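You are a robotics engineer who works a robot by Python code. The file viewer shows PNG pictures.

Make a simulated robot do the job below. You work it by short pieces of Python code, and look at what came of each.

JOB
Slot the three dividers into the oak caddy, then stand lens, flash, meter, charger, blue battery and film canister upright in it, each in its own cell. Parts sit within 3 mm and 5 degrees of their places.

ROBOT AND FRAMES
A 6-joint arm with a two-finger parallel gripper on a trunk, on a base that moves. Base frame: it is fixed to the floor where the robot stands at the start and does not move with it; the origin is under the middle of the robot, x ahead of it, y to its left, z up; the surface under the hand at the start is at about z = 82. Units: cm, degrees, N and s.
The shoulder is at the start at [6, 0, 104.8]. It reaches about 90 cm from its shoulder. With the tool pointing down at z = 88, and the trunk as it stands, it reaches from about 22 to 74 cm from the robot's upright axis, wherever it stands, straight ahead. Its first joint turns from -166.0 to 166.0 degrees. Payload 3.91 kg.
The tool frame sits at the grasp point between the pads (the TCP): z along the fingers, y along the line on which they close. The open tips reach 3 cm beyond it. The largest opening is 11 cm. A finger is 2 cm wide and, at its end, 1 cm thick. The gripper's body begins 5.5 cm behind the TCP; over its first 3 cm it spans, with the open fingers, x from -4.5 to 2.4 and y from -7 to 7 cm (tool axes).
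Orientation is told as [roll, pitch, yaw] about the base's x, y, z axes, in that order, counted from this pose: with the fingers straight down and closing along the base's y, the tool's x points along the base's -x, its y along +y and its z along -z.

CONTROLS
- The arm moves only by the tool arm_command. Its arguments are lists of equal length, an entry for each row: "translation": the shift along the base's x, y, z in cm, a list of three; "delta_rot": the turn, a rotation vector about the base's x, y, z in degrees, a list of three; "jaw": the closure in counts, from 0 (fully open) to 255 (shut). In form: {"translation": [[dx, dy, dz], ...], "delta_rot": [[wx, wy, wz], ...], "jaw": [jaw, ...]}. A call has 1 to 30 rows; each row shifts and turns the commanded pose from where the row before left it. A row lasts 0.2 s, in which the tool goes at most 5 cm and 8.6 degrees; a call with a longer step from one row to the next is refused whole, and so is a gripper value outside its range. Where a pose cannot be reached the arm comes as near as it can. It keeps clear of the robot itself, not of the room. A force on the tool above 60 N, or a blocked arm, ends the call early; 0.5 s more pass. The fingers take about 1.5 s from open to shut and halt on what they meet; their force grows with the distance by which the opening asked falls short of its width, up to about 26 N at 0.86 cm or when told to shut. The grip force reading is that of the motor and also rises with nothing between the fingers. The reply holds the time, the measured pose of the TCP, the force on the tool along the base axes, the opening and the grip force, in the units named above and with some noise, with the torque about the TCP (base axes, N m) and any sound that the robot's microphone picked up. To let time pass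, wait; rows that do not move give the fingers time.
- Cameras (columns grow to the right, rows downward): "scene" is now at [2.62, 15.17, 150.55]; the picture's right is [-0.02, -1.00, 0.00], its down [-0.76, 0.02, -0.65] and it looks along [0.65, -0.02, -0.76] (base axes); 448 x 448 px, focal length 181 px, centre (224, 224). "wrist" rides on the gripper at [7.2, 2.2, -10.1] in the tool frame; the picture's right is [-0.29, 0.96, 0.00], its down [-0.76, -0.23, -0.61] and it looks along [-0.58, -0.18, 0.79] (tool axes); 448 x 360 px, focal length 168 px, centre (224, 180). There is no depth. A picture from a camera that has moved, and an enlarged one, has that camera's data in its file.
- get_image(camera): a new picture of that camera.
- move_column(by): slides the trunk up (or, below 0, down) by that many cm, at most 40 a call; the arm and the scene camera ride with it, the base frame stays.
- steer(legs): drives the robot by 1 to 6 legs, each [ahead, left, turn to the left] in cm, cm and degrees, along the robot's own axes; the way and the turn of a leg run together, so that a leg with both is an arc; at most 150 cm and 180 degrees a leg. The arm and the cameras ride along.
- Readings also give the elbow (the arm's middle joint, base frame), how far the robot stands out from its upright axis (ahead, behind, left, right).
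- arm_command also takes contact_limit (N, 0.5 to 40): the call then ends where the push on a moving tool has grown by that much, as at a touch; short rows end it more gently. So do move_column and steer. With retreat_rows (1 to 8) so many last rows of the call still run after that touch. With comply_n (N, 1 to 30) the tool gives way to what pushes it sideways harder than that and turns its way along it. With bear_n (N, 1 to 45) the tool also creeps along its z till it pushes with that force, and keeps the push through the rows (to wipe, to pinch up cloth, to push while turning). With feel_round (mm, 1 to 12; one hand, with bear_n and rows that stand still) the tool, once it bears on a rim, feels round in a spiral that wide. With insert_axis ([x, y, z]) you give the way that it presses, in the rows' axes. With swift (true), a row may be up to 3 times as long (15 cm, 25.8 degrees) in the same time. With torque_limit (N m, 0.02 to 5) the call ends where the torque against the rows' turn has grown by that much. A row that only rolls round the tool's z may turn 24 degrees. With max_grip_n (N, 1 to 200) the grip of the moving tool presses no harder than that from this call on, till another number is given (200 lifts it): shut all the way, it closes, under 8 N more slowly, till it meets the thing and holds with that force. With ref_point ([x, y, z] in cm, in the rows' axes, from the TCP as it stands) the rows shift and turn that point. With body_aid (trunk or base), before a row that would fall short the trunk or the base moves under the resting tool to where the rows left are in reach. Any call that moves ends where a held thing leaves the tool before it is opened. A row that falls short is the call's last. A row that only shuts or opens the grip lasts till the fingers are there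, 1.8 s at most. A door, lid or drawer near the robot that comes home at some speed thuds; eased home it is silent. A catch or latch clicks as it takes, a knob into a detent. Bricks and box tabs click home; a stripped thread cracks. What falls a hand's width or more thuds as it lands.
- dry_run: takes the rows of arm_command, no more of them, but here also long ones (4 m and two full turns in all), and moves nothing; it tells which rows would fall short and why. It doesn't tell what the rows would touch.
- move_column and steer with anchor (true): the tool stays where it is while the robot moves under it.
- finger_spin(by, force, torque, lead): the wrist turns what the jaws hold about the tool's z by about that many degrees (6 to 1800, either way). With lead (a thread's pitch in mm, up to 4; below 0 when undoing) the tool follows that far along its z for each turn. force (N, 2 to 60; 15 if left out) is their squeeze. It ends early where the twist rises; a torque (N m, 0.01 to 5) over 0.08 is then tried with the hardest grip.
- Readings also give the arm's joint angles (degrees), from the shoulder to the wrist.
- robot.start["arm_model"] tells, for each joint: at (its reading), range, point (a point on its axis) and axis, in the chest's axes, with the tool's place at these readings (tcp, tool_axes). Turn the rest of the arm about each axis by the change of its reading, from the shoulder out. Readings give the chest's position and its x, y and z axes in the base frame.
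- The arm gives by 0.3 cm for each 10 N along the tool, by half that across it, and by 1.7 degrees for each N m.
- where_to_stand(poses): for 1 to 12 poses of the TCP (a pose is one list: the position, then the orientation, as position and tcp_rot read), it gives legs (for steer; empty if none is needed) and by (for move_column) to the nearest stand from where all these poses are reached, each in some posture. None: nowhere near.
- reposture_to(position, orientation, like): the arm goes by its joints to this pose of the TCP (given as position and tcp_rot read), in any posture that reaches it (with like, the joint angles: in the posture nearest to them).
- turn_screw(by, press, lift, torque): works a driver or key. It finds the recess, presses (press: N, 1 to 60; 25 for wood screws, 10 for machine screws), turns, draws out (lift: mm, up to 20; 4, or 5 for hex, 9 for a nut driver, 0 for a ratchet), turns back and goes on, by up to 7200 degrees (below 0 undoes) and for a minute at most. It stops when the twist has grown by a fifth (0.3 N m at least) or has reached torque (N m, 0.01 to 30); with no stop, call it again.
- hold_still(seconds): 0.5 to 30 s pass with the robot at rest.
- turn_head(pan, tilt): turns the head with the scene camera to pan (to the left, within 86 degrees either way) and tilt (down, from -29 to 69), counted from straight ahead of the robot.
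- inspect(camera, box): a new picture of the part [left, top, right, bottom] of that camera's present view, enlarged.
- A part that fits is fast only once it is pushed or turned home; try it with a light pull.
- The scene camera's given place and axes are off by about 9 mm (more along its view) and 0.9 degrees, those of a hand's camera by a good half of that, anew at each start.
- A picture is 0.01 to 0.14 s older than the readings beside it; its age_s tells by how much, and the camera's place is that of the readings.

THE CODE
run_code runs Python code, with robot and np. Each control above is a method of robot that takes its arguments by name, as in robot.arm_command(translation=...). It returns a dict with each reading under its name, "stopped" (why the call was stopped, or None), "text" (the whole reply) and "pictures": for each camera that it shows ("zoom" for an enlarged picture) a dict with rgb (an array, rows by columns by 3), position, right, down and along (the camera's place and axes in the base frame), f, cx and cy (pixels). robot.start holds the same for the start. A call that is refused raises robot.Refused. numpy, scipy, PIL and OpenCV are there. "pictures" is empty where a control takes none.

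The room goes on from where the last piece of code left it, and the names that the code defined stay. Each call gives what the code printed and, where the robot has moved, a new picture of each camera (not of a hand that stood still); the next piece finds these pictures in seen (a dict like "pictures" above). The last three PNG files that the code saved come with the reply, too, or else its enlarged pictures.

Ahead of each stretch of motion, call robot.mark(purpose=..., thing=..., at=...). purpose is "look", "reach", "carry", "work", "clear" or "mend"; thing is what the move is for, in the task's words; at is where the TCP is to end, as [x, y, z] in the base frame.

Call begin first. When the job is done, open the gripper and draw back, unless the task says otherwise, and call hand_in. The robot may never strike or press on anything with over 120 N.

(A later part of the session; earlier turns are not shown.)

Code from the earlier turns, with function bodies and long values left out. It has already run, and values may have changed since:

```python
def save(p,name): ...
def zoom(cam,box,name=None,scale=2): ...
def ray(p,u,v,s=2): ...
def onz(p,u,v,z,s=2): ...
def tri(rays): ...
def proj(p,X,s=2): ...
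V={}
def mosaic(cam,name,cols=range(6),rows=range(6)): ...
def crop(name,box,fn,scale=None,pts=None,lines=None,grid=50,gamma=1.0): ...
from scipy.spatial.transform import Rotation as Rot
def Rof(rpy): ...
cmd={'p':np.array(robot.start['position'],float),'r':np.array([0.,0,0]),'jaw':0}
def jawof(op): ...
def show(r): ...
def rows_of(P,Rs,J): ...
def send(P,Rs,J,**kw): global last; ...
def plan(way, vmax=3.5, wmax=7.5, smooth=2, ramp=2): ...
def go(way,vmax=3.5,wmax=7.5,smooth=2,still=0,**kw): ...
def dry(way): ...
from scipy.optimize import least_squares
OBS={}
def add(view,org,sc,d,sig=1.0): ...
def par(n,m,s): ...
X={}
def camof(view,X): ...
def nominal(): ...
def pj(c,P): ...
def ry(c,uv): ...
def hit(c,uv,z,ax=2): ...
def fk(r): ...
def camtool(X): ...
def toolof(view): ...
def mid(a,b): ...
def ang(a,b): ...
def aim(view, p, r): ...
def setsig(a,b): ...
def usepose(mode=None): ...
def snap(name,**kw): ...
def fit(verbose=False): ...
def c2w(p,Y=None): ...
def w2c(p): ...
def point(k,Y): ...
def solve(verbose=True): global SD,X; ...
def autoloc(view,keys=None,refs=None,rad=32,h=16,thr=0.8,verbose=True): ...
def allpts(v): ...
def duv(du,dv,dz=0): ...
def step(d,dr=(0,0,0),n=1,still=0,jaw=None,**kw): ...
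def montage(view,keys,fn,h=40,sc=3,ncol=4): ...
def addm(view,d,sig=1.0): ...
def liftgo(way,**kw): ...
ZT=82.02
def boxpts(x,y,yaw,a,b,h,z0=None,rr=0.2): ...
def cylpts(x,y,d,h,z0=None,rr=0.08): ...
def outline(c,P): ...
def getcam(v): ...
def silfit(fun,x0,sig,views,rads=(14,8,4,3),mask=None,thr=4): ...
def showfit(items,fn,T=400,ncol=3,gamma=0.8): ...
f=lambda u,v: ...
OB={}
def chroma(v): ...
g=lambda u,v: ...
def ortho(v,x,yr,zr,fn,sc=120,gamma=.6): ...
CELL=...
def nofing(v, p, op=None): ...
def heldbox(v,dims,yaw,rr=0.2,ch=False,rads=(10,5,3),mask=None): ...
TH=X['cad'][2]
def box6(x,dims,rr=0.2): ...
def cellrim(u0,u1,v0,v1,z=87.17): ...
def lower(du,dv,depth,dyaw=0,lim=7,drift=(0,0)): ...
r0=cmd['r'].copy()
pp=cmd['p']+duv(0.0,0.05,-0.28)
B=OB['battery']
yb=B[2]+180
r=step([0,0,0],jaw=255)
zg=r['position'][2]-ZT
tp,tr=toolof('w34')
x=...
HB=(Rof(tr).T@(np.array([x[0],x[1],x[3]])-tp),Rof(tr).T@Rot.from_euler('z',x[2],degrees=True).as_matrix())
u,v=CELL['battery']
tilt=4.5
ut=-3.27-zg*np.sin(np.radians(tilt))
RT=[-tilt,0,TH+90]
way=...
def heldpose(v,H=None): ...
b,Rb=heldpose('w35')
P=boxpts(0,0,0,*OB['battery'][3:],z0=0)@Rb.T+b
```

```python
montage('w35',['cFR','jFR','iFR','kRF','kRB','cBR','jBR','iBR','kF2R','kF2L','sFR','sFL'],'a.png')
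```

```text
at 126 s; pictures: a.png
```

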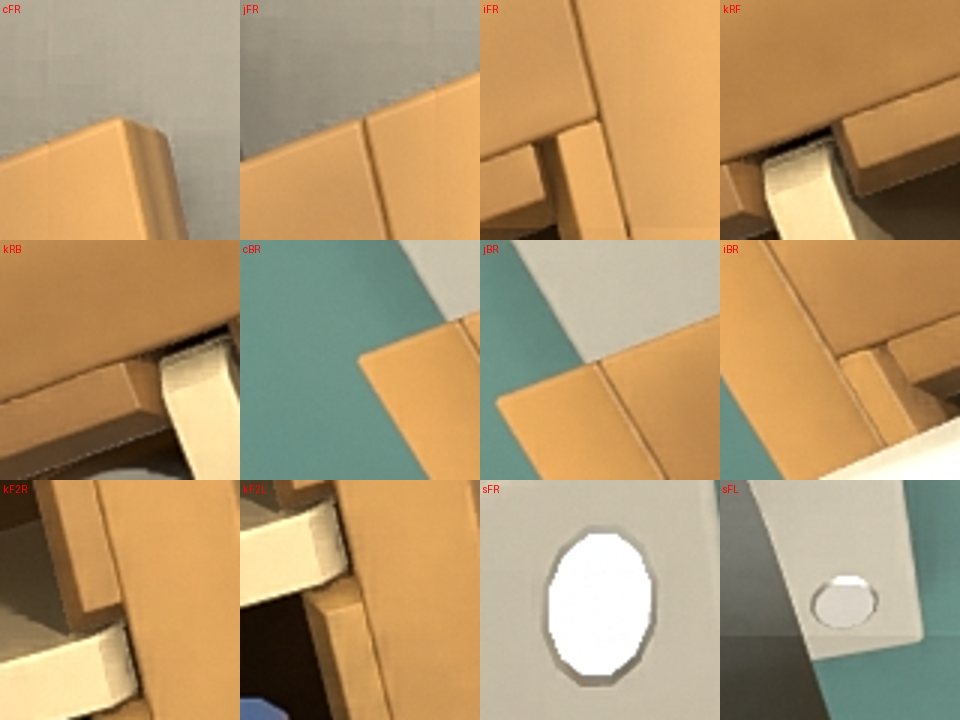

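```python
addm('w35',dict(cFR=(123,117),jFR=(363,119),iFR=(598,119),kRF=(842,119),kRB=(123,361),cBR=(358,359),jBR=(598,361),iBR=(838,357),kF2R=(122,603),kF2L=(361,602)))
def poseonly(view):
    def res(e):
        Y=dict(X);Y['v_'+view]=e;cc=camof(view,Y)
        return np.concatenate([pj(cc,point(k,X))-m for (v,k),(m,s) in OBS.items() if v==view]+[e/np.r_[.1,.1,.06,[.09]*3]])
    s=least_squares(res,np.zeros(6));X['v_'+view]=s.x;print(s.x,np.abs(s.fun).max())
poseonly('w35')
def gaps(v):
    tp,tr=toolof(v);R=Rof(tr);b,Rb=heldpose(v);op=V[v]['opening']
    print('tcp',w2c(tp),tr,'bottom',w2c(b),'rear tip',w2c(tp+R@[0,-(op/2+1.15),3]),'rear step',w2c(tp+R@[0,-(op/2+1.5),.3]))
gaps('w35')
DIM={'flash':[5.62,4.4,7.79],'charger':[5.62,3.22,6.6],'meter':[3.63,6.05,10.2],'battery':[3.62,4.4,5.57]}
c=camof('w35',X);f=lambda u,v:(400+u/.75,v/.75)
print('flash top corners',[w2c(hit(c,f(*a),83.45+7.79-.06)) for a in[(516,597),(301,652),(398,797)]])
x=silfit(lambda x:box6([x[0],x[1],83.45,0,0,x[2]],DIM['flash']),[2.4,-1.4,0],[.3,.3,2],['w35','s30'],rads=(4,3,2),mask=lambda v,p:(p[0]<1020 and p[1]>810) if v[0]=='w' else (p[1]<1440 and p[0]>1850))
x2=silfit(lambda x:box6([x[0],x[1],83.45,0,0,x[2]],DIM['charger']),[2.4,-6.03,0],[.3,.3,2],['w35'],rads=(5,3,2),mask=lambda v,p:p[0]<900 or p[1]>700)
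showfit([('w35',box6([x[0],x[1],83.45,0,0,x[2]],DIM['flash'])),('s30',box6([x[0],x[1],83.45,0,0,x[2]],DIM['flash'])),('w35',box6([x2[0],x2[1],83.45,0,0,x2[2]],DIM['charger']))],'a.png')
```

```text
[-0.09  0.11 -0.04  0.02  0.05  0.04] 1.1448490054873763
tcp [-3.85 -1.38 95.87] [-4.42  0.03 97.26] bottom [-3.31 -1.44 88.35] rear tip [-0.65 -1.37 93.11] rear step [-0.51 -1.37 95.83]
flash top corners [array([-0.41, -3.53, 91.18]), array([ 5.03, -3.58, 91.18]), array([ 5.05,  0.71, 91.18])]
[2.36, -1.45, 0.21] n [34, 22] med 0.36
[2.36, -6.04, -0.72] n [64] med 0.51
at 126 s; pictures: a.png
```

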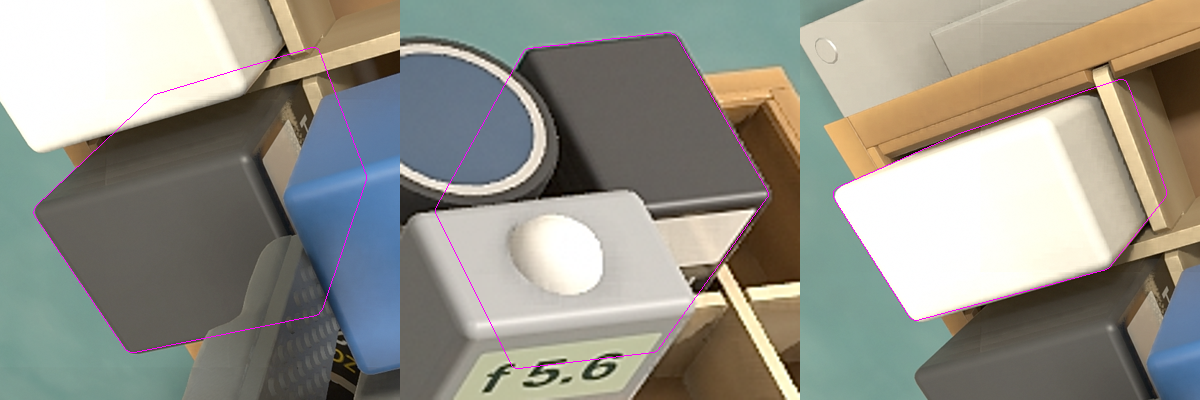

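```python
r=lower(0.0,0.02,4.4,dyaw=-0.1,lim=5,drift=(0.06,0))
snap('w36');M=autoloc('w36',refs=['w35']);gaps('w36')
b,Rb=heldpose('w36');P=boxpts(0,0,0,*OB['battery'][3:],z0=0)@Rb.T+b
crop('w36',[800,400,1700,1300],'a.png',1.2,grid=100,lines=outline(camof('w36',X),P),gamma=.75)
mosaic('scene','s36',cols=range(3,5),rows=range(2,4));X['v_s36']=X['v_s23']
crop('s36',[1780,1340,2060,1600],'b.png',4,gamma=.75)
```

```text
{'time': 128.6, 'stopped': None, 'position': [50.07, -1.17, 91.49], 'tcp_rot': [-4.8, 0.1, 97.0], 'force': [2.6, 0.7, 0.1], 'ft_torque': [0.02, -0.09, -0.03], 'opening': 3.66, 'grip_force': 26.1, 'joint angles': [35.3, 34.1, 0.0, 98.1, 4.5, 44.4, -135.5]}
  > joints allow a turn about the tool's z of: [300.0, -30.0]
w36 corr [ 0.04  0.07 -0.05  0.02  0.1   0.12] {'cFR': (0.98, [-0.1, -0.4]), 'jFR': (0.98, [-0.0, -0.0]), 'iFR': (0.95, [-0.1, -0.2]), 'kRF': (0.95, [-0.5, 0.2]), 'kRB': (0.98, [-0.1, 0.0]), 'cBR': (0.99, [0.6, 0.0]), 'iBR': (0.95, [0.5, -0.1]), 'kF2R': (0.96, [-0.0, 0.0]), 'kF2L': (0.95, [-0.0, 0.4])}
tool [50.02 -1.03 91.4 ] [-4.61  0.01 97.14] in caddy [-3.7  -1.37 91.4 ] 90.08106347754412
tcp [-3.7  -1.37 91.4 ] [-4.61  0.01 97.14] bottom [-3.13 -1.43 83.88] rear tip [-0.49 -1.37 88.65] rear step [-0.35 -1.36 91.37]
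at 129 s; pictures: scene, wrist, a.png, b.png
```

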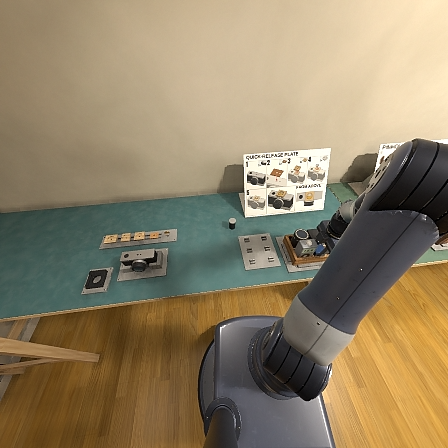

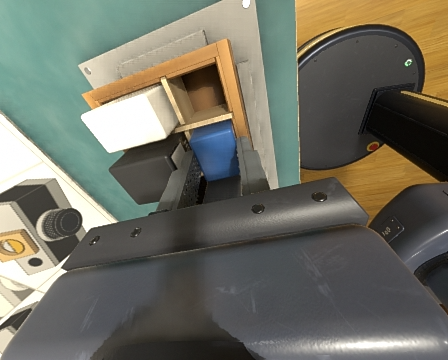

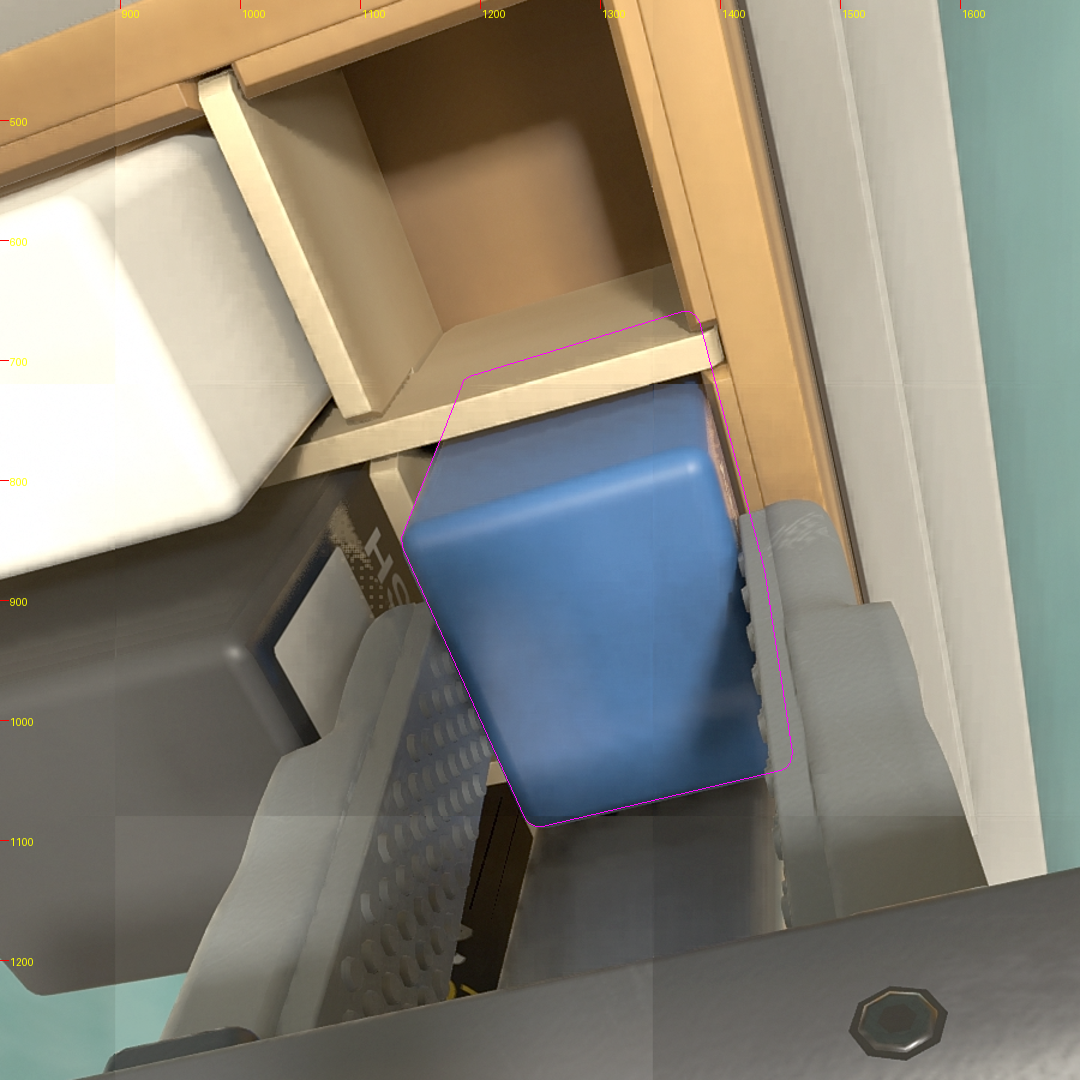

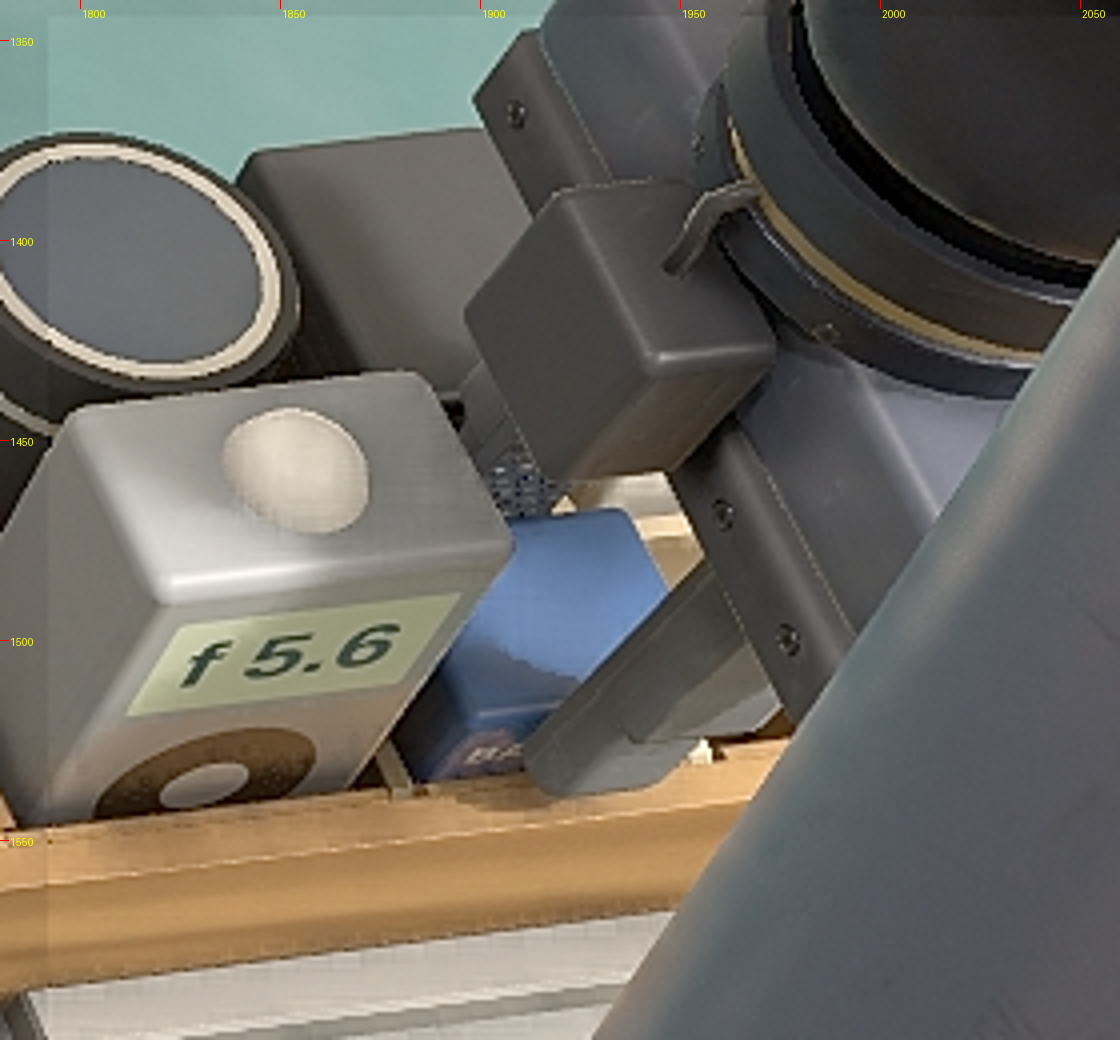

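```python
robot.mark(purpose='clear',thing='blue battery',at=(cmd['p']+duv(-0.3,0,4)).tolist())
r=step([0,0,-0.05],jaw=jawof(4.02))
snap('w37');M=autoloc('w37',refs=['w35']);gaps('w37')
crop('w37',[800,400,1700,1300],'a.png',1.2,grid=100,lines=outline(camof('w37',X),P),gamma=.75)
mosaic('scene','s37',cols=range(3,5),rows=range(2,4));X['v_s37']=X['v_s23']
crop('s37',[1780,1340,2060,1600],'b.png',4,gamma=.75)
```

```text
{'time': 129.2, 'stopped': None, 'position': [50.04, -0.99, 91.3], 'tcp_rot': [-4.5, 0.0, 97.1], 'force': [-0.3, -0.5, -0.5], 'ft_torque': [0.01, 0.06, 0.04], 'opening': 4.01, 'grip_force': 0.0, 'joint angles': [35.3, 34.1, 0.0, 98.1, 4.4, 44.5, -135.5]}
  > joints allow a turn about the tool's z of: [300.0, -30.0]
w37 corr [-0.05 -0.03  0.02 -0.    0.03  0.04] {'cFR': (0.98, [-0.2, -0.5]), 'jFR': (0.97, [-0.0, 0.0]), 'iFR': (0.96, [-0.1, -0.2]), 'kRF': (0.97, [-0.3, 0.1]), 'kRB': (0.97, [0.3, -0.0]), 'cBR': (0.99, [0.1, 0.0]), 'iBR': (0.93, [0.1, -0.0]), 'kF2R': (0.96, [0.2, 0.2]), 'kF2L': (0.94, [0.2, 0.5])}
tool [49.93 -1.03 91.39] [-4.53 -0.01 97.13] in caddy [-3.78 -1.36 91.39] 90.06263274398171
tcp [-3.78 -1.36 91.39] [-4.53 -0.01 97.13] bottom [-3.23 -1.41 83.87] rear tip [-0.4  -1.35 88.65] rear step [-0.26 -1.35 91.37]
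at 129 s; pictures: scene, wrist, a.png, b.png
```

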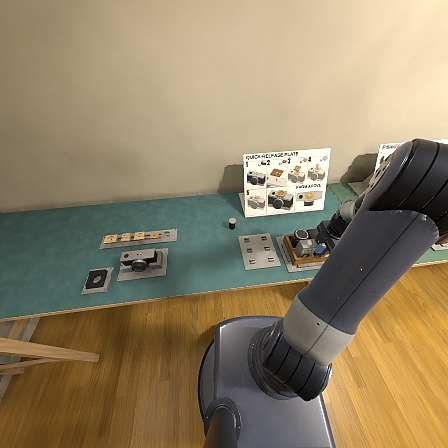

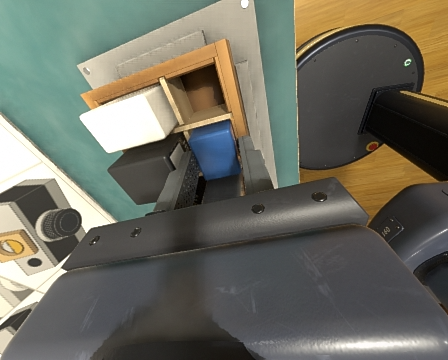

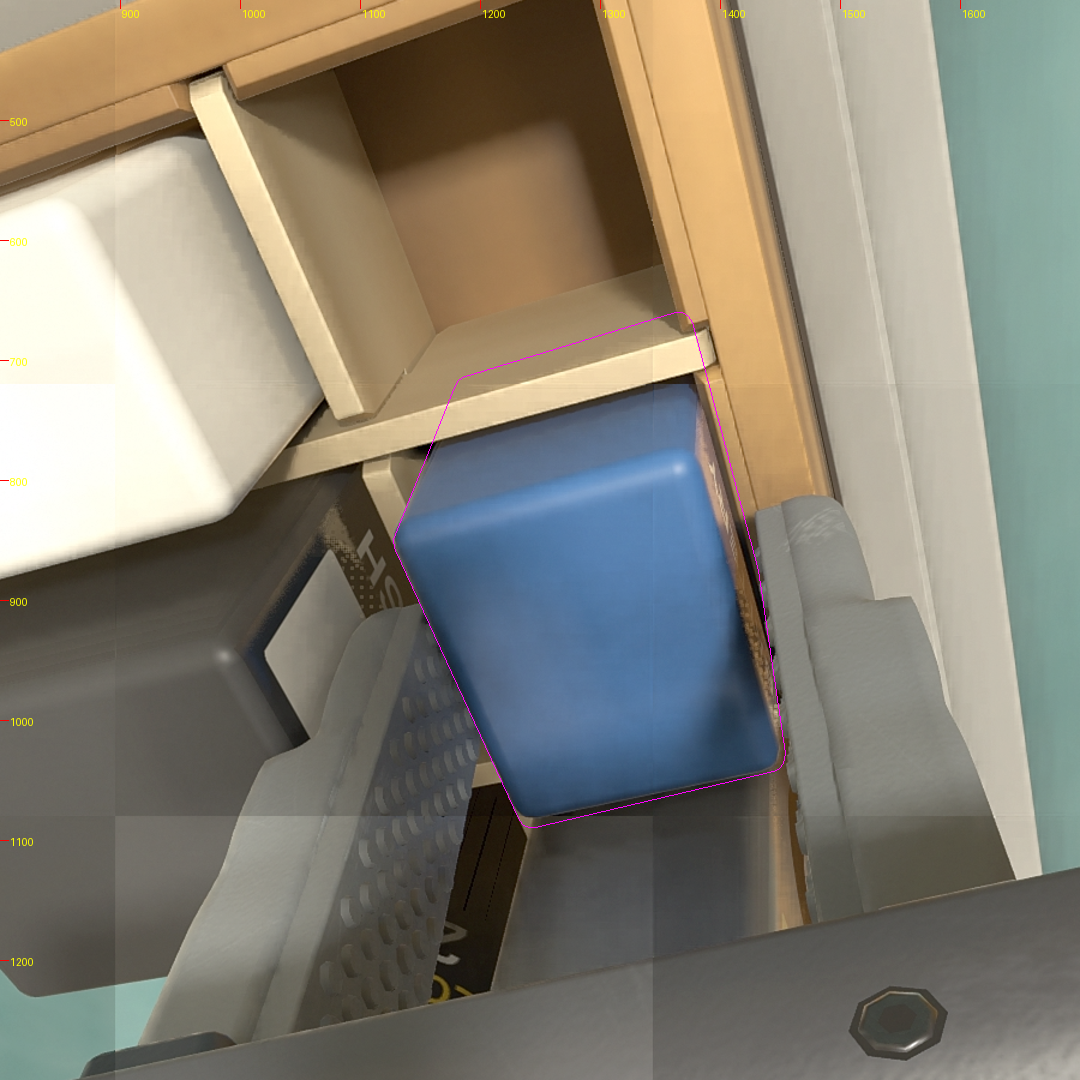

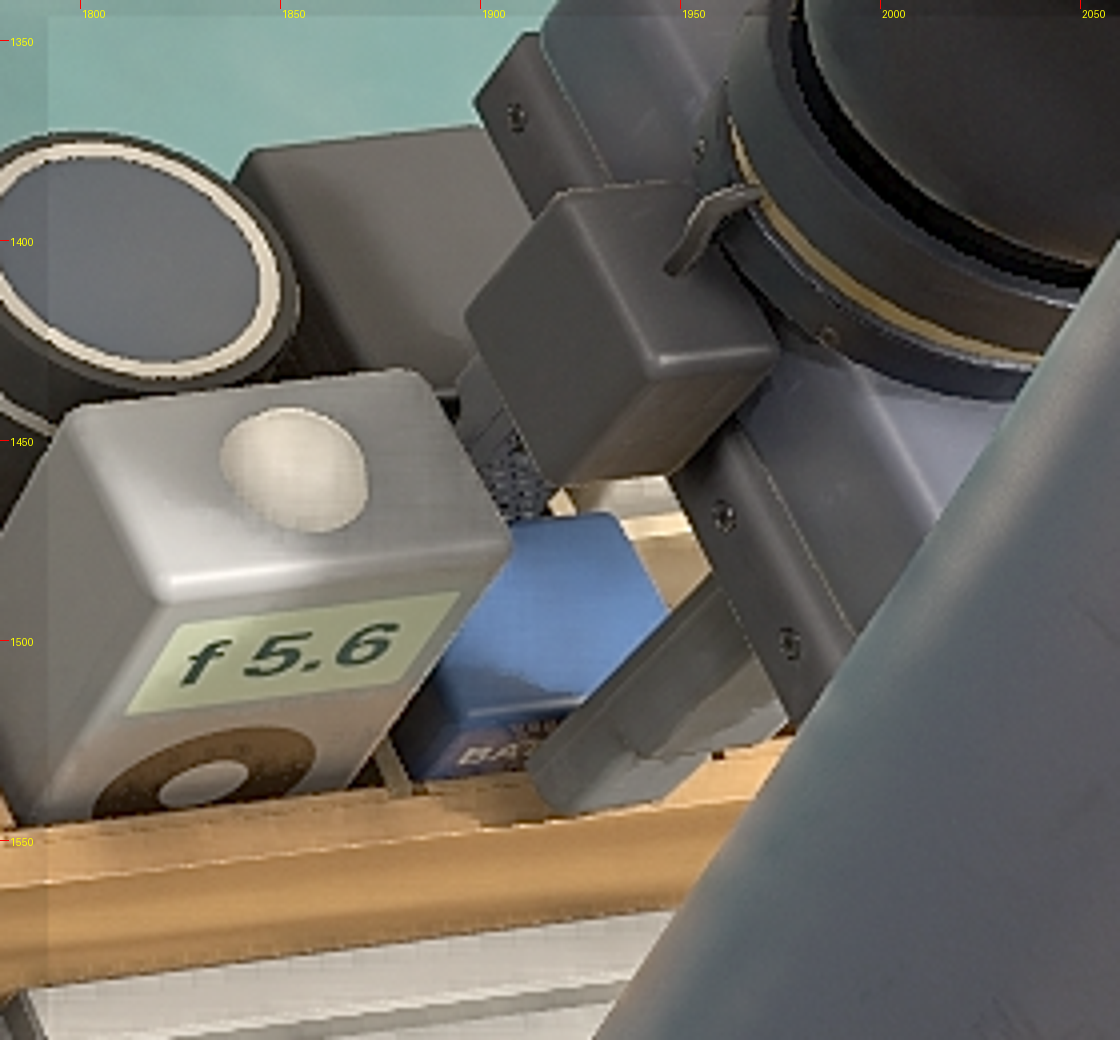

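```python
K=OB['can'];p0=cmd['p'].copy();r0=cmd['r'].copy()
P=[p0+duv(-0.0,0,.35),p0+duv(-0.02,0,.9),p0+duv(-.12,0,2),p0+duv(-.25,0,3.4),p0+duv(-.3,0,4.2)]
send(P,[r0]*5,[cmd['jaw']]*5)
snap('w38');M=autoloc('w38',refs=['w35'])
x=silfit(lambda x:box6([x[0],x[1],83.45,0,0,x[2]],DIM['battery']),[-3.15,-1.4,0],[.3,.3,2],['w38'],rads=(6,3,2),mask=lambda v,p:nofing(v,p) and p[1]>700)
showfit([('w38',box6([x[0],x[1],83.45,0,0,x[2]],DIM['battery']))],'c.png',T=700)
robot.mark(purpose='reach',thing='film canister',at=[K[0],K[1],89.25])
go([(np.r_[cmd['p'][:2],100.5],r0,None),([56,12,100.5],[-2,0,TH+90],jawof(5.8)),([K[0],K[1],95],TH+90,None),([K[0],K[1],91.8],TH+90,None)],vmax=3.3)
snap('w39');M=autoloc('w39',keys=['r']);tp,tr=toolof('w39');print(tp,tr)
def canpts(x,y,z0,d=3.08,dc=3.25,h=5.3): return np.r_[cylpts(x,y,d,h-.6,z0),cylpts(x,y,dc,.7,z0+h-.7)]
x=silfit(lambda x:canpts(x[0],x[1],ZT,*x[2:]),[K[0],K[1],3.08,3.25,5.28],[1,1,.05,.05,.05],['w39'],rads=(12,5,3),mask=nofing)
showfit([('w39',canpts(x[0],x[1],ZT,*x[2:]))],'a.png',T=700)
print(aim('w39',[x[0],x[1],ZT+x[4]+1.95],TH+90),cmd)
mosaic('scene','s39',cols=range(2,5),rows=range(2,4));X['v_s39']=X['v_s23']
crop('s39',[1640,1250,2080,1650],'b.png',2.4)
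```

```text
{'time': 130.5, 'stopped': None, 'position': [49.75, -1.0, 95.63], 'tcp_rot': [-4.5, 0.1, 97.1], 'force': [-1.5, 0.1, 0.5], 'ft_torque': [0.0, 0.02, 0.01], 'opening': 4.04, 'grip_force': 0.0, 'joint angles': [35.6, 29.1, 0.0, 96.7, 4.0, 50.8, -135.1]}
  > joints allow a turn about the tool's z of: [300.0, -30.0]
w38 corr [ 0.01 -0.01  0.01 -0.   -0.02  0.07] {'cFR': (0.92, [-0.4, 0.2]), 'jFR': (0.98, [0.1, -0.2]), 'iFR': (0.97, [0.1, -0.2]), 'kRF': (0.98, [0.2, -0.2]), 'kRB': (0.98, [-0.1, -0.1]), 'cBR': (0.99, [0.2, -0.0]), 'jBR': (0.96, [-3.7, 1.3]), 'iBR': (0.94, [0.1, -0.1]), 'kF2R': (0.96, [0.1, -0.1]), 'kF2L': (0.96, [0.1, -0.0])}
tool [49.7  -1.05 95.56] [-4.57  0.07 97.17] in caddy [-4.02 -1.35 95.56] 90.10613220771967
[-3.16, -1.3, -0.51] n [38] med 0.35
{'time': 134.9, 'stopped': None, 'position': [67.51, 33.2, 91.85], 'tcp_rot': [-0.1, 0.3, 97.0], 'force': [-0.1, 0.9, 0.1], 'ft_torque': [-0.02, 0.02, -0.02], 'opening': 5.63, 'grip_force': 0.1, 'joint angles': [-11.7, 48.5, 0.0, 70.1, -0.4, 61.2, -85.0]}
  > joints allow a turn about the tool's z of: [250.0, -80.0]
too few dict_keys(['rBL'])
[67.47 33.19 91.84] [-0.14  0.31 96.98]
[67.53, 33.03, 3.04, 3.22, 5.22] n [62] med 0.28
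(array([67.46, 32.88, 89.14]), array([ 0.14, -0.31, 97.14])) {'p': array([67.4 , 33.04, 91.8 ]), 'r': array([ 0.  ,  0.  , 97.06]), 'jaw': 121}
at 135 s; pictures: scene, wrist, c.png, a.png, b.png
```

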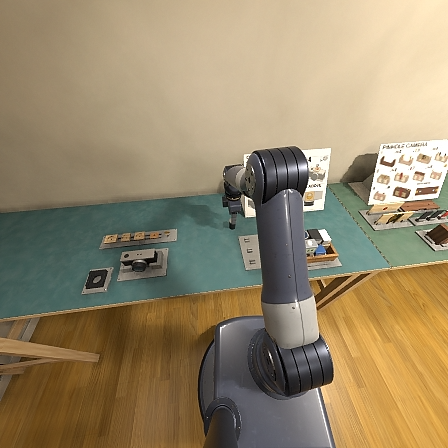

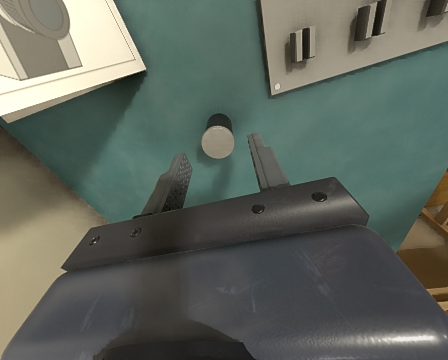

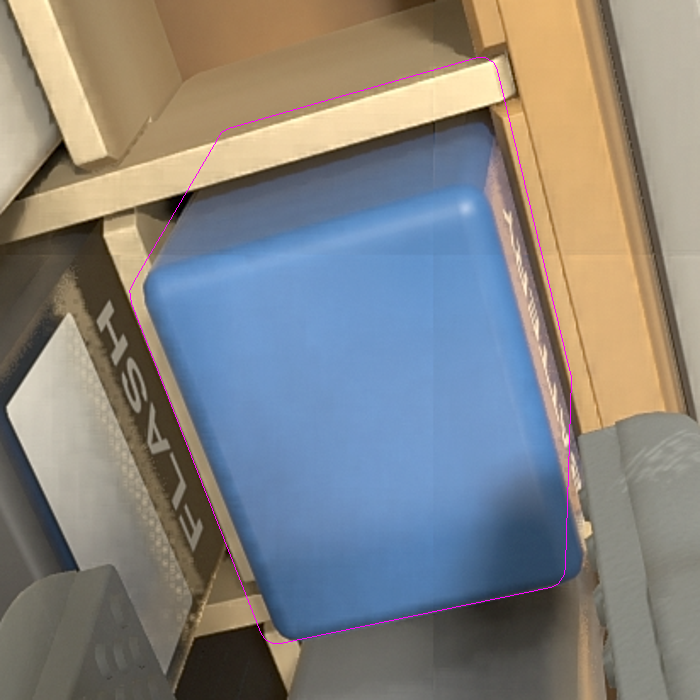

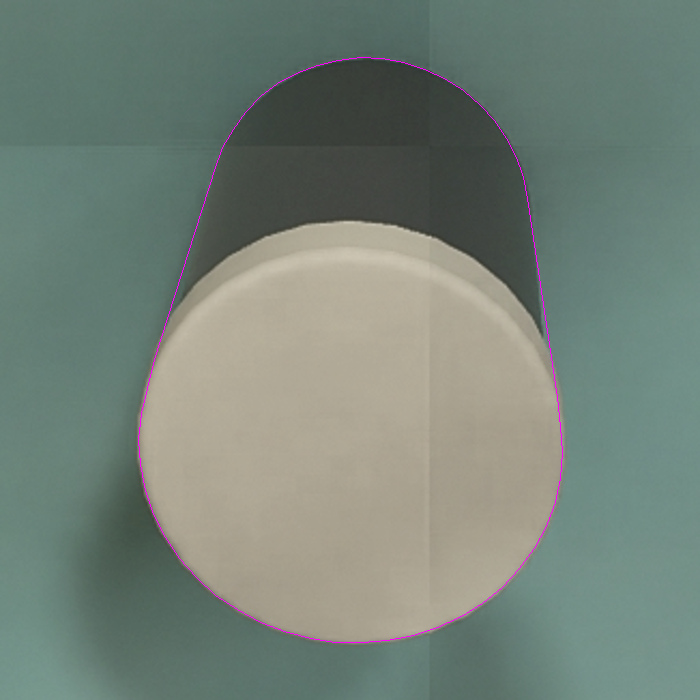

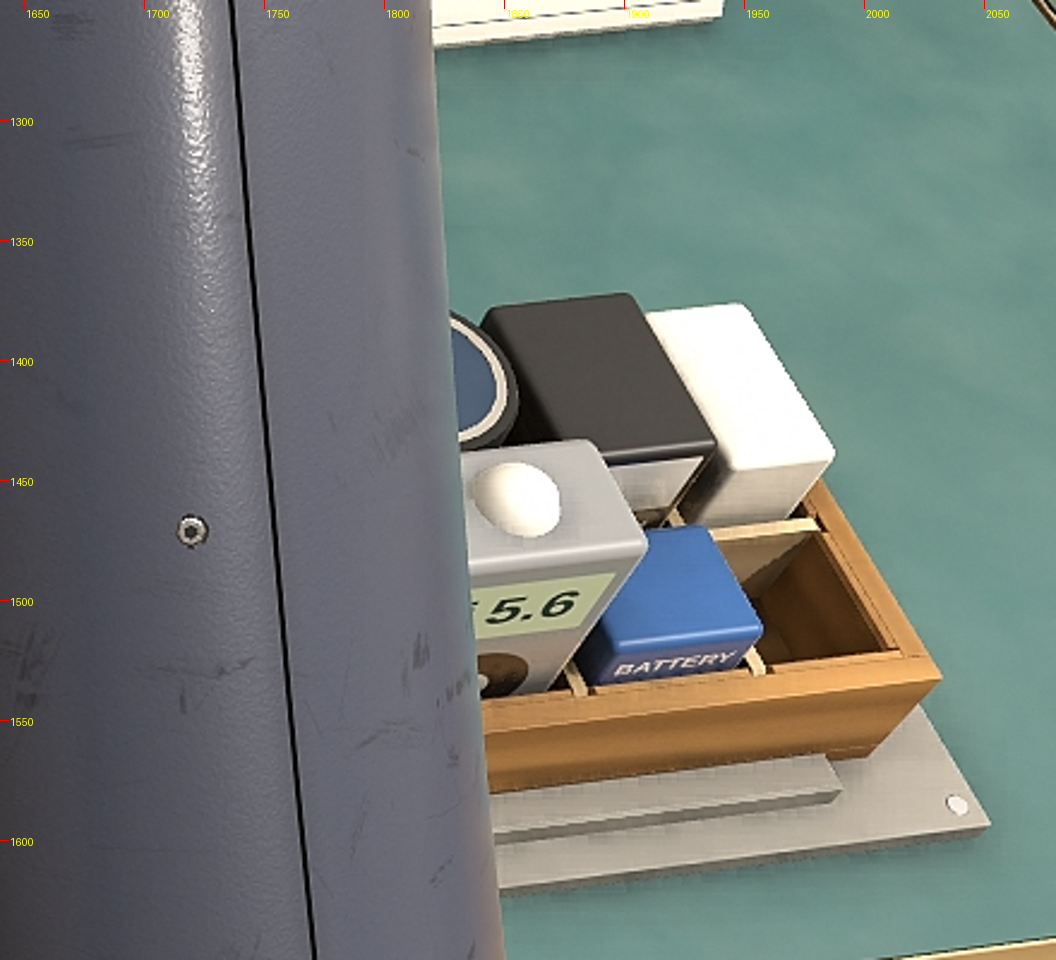

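```python
CD=x[2:].copy()
go([([67.44,32.91,89.17],[0,-0.1,TH+90],None)],vmax=1.5)
r=step([0,0,0],jaw=255,max_grip_n=15)
assert 2.8<r['opening']<3.4
zg=r['position'][2]-ZT;print(zg)
snap('w40',cols=range(2,4));tp,tr=toolof('w40')
x=silfit(lambda x:canpts(*x,*CD),[tp[0],tp[1],ZT],[1,1,.03],['w40'],rads=(10,5,3),mask=nofing)
HB=(Rof(tr).T@(x-tp),Rof(tr).T);print(HB[0],tr)
showfit([('w40',canpts(*x,*CD))],'a.png',T=600)
u,v=CELL['can'];tilt=3.0;ut=-3.28-zg*np.sin(np.radians(tilt));v=v+HB[0][0]
robot.mark(purpose='carry',thing='film canister',at=c2w([ut,v,83.5+zg]).tolist())
RT=[-tilt,0,TH+90]
way=[(np.r_[cmd['p'][:2],95],cmd['r'].copy(),None),([59,16,103.3],[-1.5,0,TH+90],None),(c2w([ut,v-.1,103.3]),RT,None),(c2w([ut,v-.1,87.8+zg]),RT,None)]
dry([(w[0],w[1]) for w in way])
liftgo(way,vmax=3.3)
snap('w41');M=autoloc('w41',refs=['w35']);gaps('w41')
b,Rb=heldpose('w41');P=canpts(0,0,0,*CD)@Rb.T+b
crop('w41',[600,200,1800,1300],'b.png',0.9,grid=100,pts=allpts('w41'),lines=outline(camof('w41',X),P))
```

```text
{'time': 136.0, 'stopped': None, 'position': [67.54, 32.91, 89.32], 'tcp_rot': [-0.1, -0.1, 96.9], 'force': [0.0, 1.1, 0.1], 'ft_torque': [-0.01, -0.03, 0.02], 'opening': 5.63, 'grip_force': 0.1, 'joint angles': [-11.3, 50.7, 0.0, 71.1, 0.1, 58.0, -85.7]}
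  > joints allow a turn about the tool's z of: [250.0, -80.0]
{'time': 137.6, 'stopped': None, 'position': [67.47, 32.99, 89.39], 'tcp_rot': [0.1, 0.0, 97.0], 'force': [0.0, 0.3, 2.1], 'ft_torque': [0.05, -0.02, 0.02], 'opening': 3.17, 'grip_force': 15.4, 'joint angles': [-11.4, 50.9, 0.0, 70.7, 0.0, 58.5, -85.6]}
  > mean force: [0.01, 0.05, 0.81]
  > joints allow a turn about the tool's z of: [250.0, -80.0]
7.3700000000000045
[67.47, 33.02, 81.98] n [44] med 0.34
[-0.04  0.01  7.39] [ 0.04  0.   97.04]
every row is in reach
{'time': 142.6, 'stopped': None, 'position': [50.6, -5.75, 95.4], 'tcp_rot': [-2.9, 0.0, 97.1], 'force': [0.0, 0.2, -0.3], 'ft_torque': [-0.03, 0.02, -0.01], 'opening': 3.17, 'grip_force': 15.3, 'joint angles': [39.3, 34.2, 0.0, 88.6, 2.5, 55.2, -137.8]}
  > joints allow a turn about the tool's z of: [310.0, -30.0]
w41 corr [-0.    0.04 -0.02  0.    0.02  0.05] {'iFR': (0.99, [-0.4, -0.5]), 'kRF': (0.82, [-0.1, 0.5]), 'kRB': (0.82, [0.0, -0.2]), 'cBR': (0.95, [0.7, 0.8]), 'iBR': (0.89, [-0.1, -0.6])}
tool [50.6  -5.75 95.35] [-2.87 -0.01 97.13] in caddy [-3.7  -6.12 95.35] 90.06582578708895
tcp [-3.7  -6.12 95.35] [-2.87 -0.01 97.13] bottom [-3.34 -6.07 87.97] rear tip [-0.82 -6.12 92.49] rear step [-0.6  -6.12 95.21]
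at 143 s; pictures: scene, wrist, a.png, b.png
```

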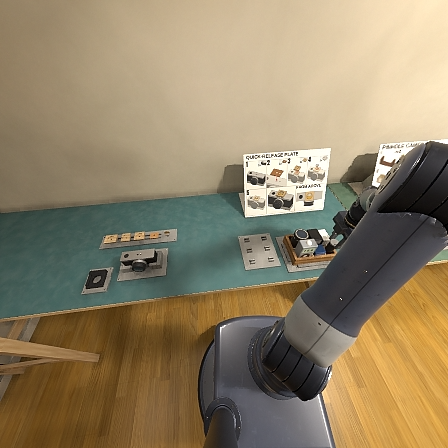

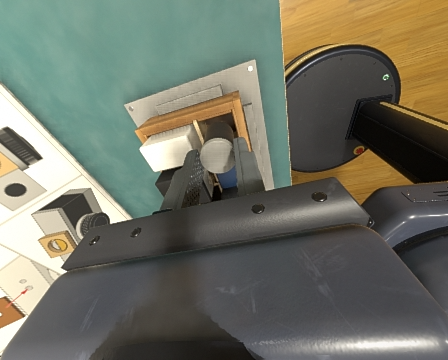

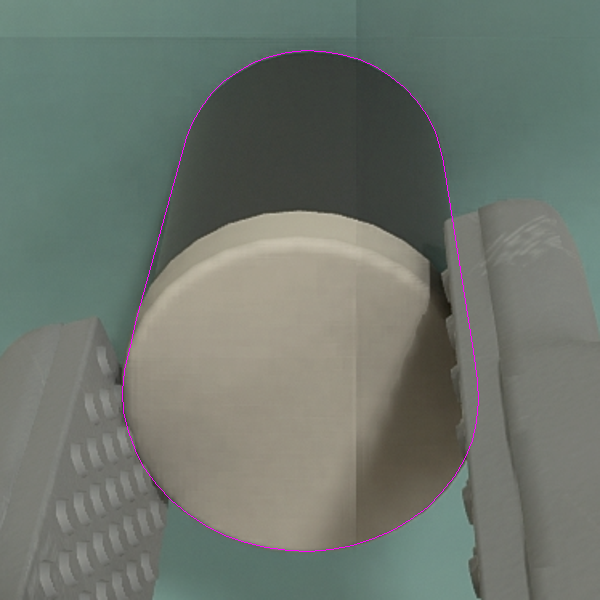

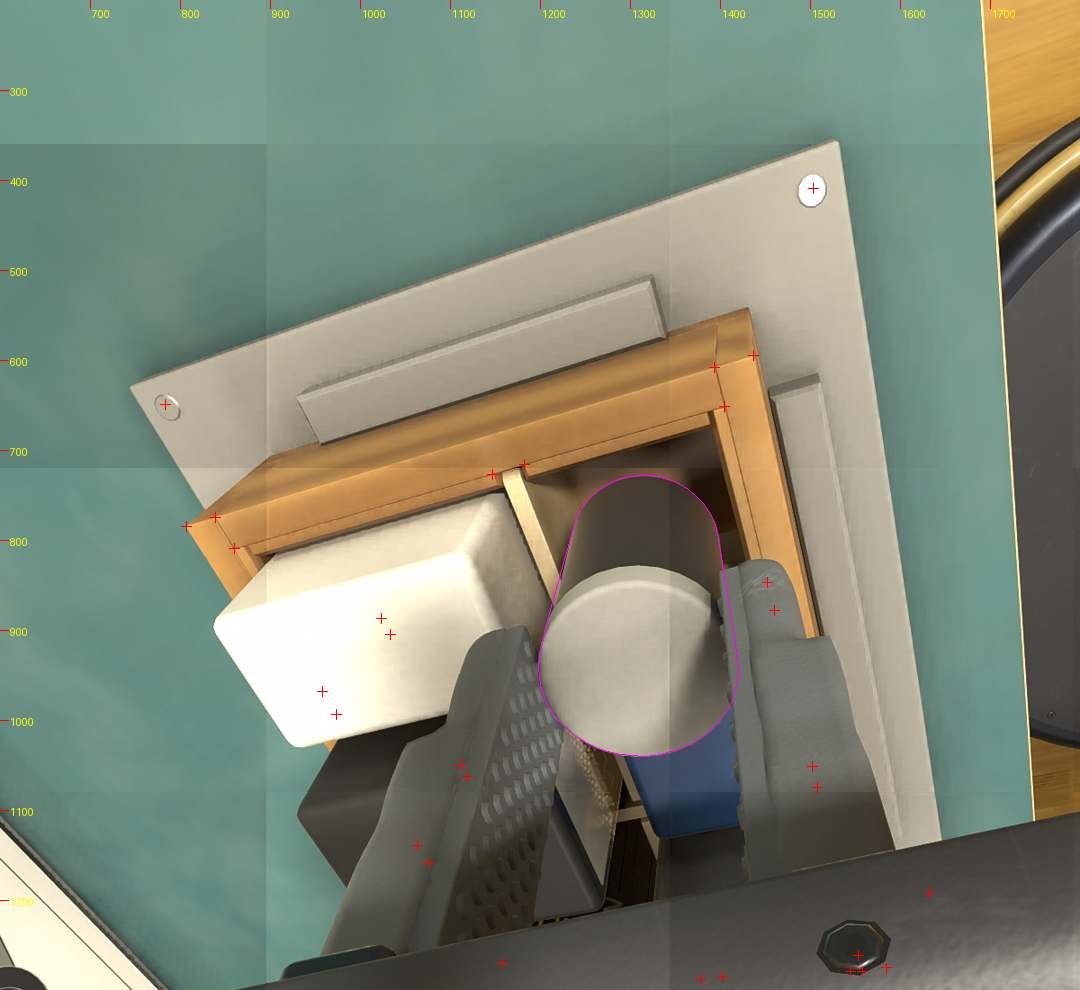

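```python
r=lower(0.08,0.03,4.4,lim=5)
snap('w42');M=autoloc('w42',refs=['w35']);gaps('w42')
b,Rb=heldpose('w42');P=canpts(0,0,0,*CD)@Rb.T+b
crop('w42',[600,200,1800,1300],'b.png',0.9,grid=100,pts=allpts('w42'),lines=outline(camof('w42',X),P))
```

```text
{'time': 145.6, 'stopped': "stopped in row 11: the force on the tool changed by as much as was asked; the commanded pose now lies on the row's line, as far along as the tool got", 'position': [50.86, -5.82, 91.15], 'tcp_rot': [-2.9, 0.1, 97.1], 'force': [-0.2, -0.3, 2.9], 'ft_torque': [0.03, -0.03, 0.0], 'opening': 3.17, 'grip_force': 15.3, 'joint angles': [39.1, 38.8, 0.0, 90.1, 2.7, 49.0, -137.9]}
  > joints allow a turn about the tool's z of: [310.0, -30.0]
  > stopped in row 11: the force on the tool changed by as much as was asked; the commanded pose now lies on the row's line, as far along as the tool got
w42 corr [-0.04  0.06 -0.04  0.    0.03  0.06] {'iFR': (0.93, [-0.3, -0.2]), 'cBR': (0.94, [0.5, 0.6]), 'iBR': (0.88, [0.0, -0.4])}
tool [50.76 -5.73 91.07] [-2.87  0.03 97.18] in caddy [-3.54 -6.12 91.07] 90.11347739379421
tcp [-3.54 -6.12 91.07] [-2.87  0.03 97.18] bottom [-3.18 -6.08 83.69] rear tip [-0.66 -6.11 88.22] rear step [-0.44 -6.11 90.93]
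at 146 s; pictures: scene, wrist, b.png
```

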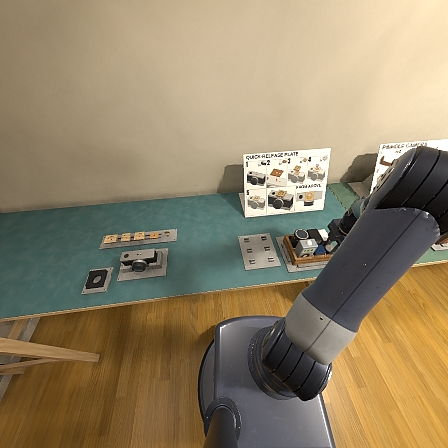

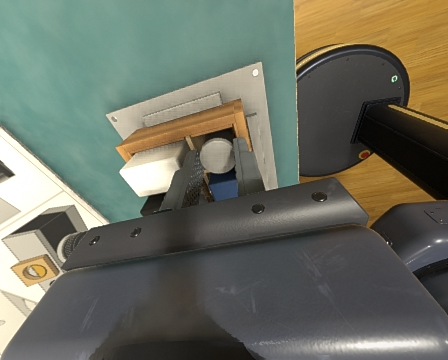

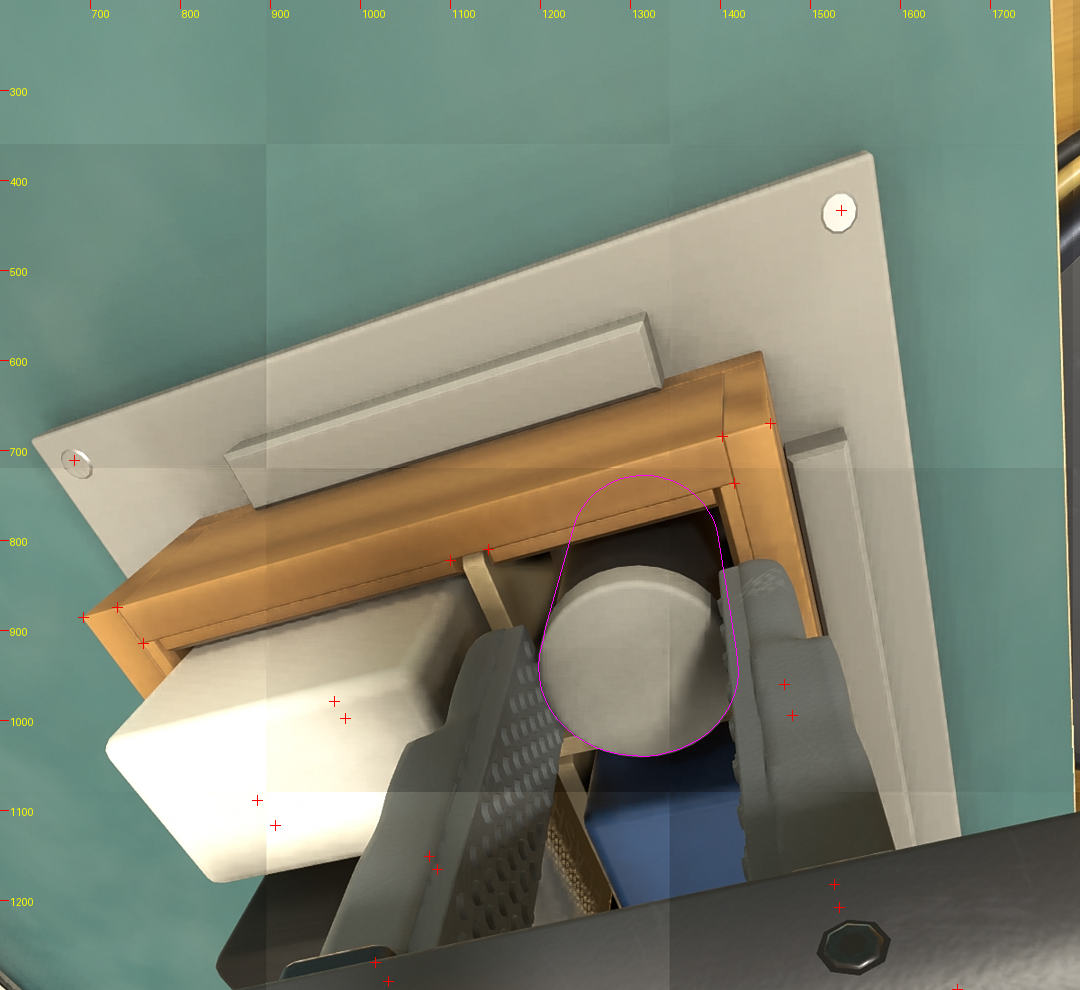

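```python
end=c2w([-3.5,-1.5,106])
robot.mark(purpose='clear',thing='film canister',at=end.tolist())
step([0,0,0],jaw=jawof(3.58))
p0=cmd['p'].copy();r0=cmd['r'].copy()
P=[p0+duv(0,0,.35),p0+duv(0,0,.9),p0+duv(-.08,0,2)]
sv=dict(cmd);cmd['p']=P[-1]
a,b,c_=plan([(p0+duv(-.3,0,8),r0,None),(end,TH+90,0)],vmax=2.5);cmd.update(sv)
send(np.r_[P,a[1:]],np.r_[[r0]*3,b[1:]],np.r_[[cmd['jaw']]*3,c_[1:]])
snap('w43');M=autoloc('w43',refs=['w35','w4'])
mosaic('scene','s43',cols=range(2,5),rows=range(2,4));X['v_s43']=X['v_s23']
crop('w43',[550,200,1650,1250],'a.png',1.0,grid=100,pts=allpts('w43'),gamma=.8)
crop('s43',[1660,1340,2080,1650],'b.png',2.8)
```

```text
{'time': 146.3, 'stopped': None, 'position': [50.79, -5.76, 91.05], 'tcp_rot': [-2.8, 0.0, 97.1], 'force': [-0.6, -0.3, 0.0], 'ft_torque': [0.02, -0.02, 0.0], 'opening': 3.54, 'grip_force': 0.1, 'joint angles': [39.0, 38.8, 0.0, 90.3, 2.7, 49.0, -137.9]}
  > mean force: [-0.04, -0.02, 0.69]
  > joints allow a turn about the tool's z of: [310.0, -30.0]
{'time': 148.9, 'stopped': None, 'position': [50.41, -1.11, 105.85], 'tcp_rot': [-0.1, 0.1, 97.1], 'force': [0.6, -0.4, 1.2], 'ft_torque': [0.0, -0.02, 0.01], 'opening': 11.01, 'grip_force': 0.1, 'joint angles': [33.5, 22.6, 0.0, 85.2, 0.0, 72.0, -130.7]}
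  > joints allow a turn about the tool's z of: [300.0, -40.0]
w43 corr [-0.07  0.06  0.01  0.    0.    0.02] {'cFR': (0.92, [-0.2, 0.3]), 'jFR': (0.97, [-0.1, -0.0]), 'iFR': (0.95, [0.1, 0.2]), 'jBR': (0.94, [-0.0, 0.7]), 'iBR': (0.9, [-0.3, 0.1]), 'sBR': (0.87, [-0.5, -2.6]), 'iFL': (0.94, [0.5, 0.4]), 'jFL': (0.96, [0.5, 0.2]), 'sFL': (0.9, [-0.4, -0.7]), 'kRF': (0.97, [0.4, -0.1]), 'kRB': (0.98, [0.3, 0.0]), 'kF2R': (0.94, [0.1, -0.3]), 'kF2L': (0.94, [-0.1, -0.0])}
tool [ 50.34  -1.   105.93] [-0.14  0.12 97.12] in caddy [ -3.37  -1.38 105.93] 90.05997065678218
at 149 s; pictures: scene, wrist, a.png, b.png
```

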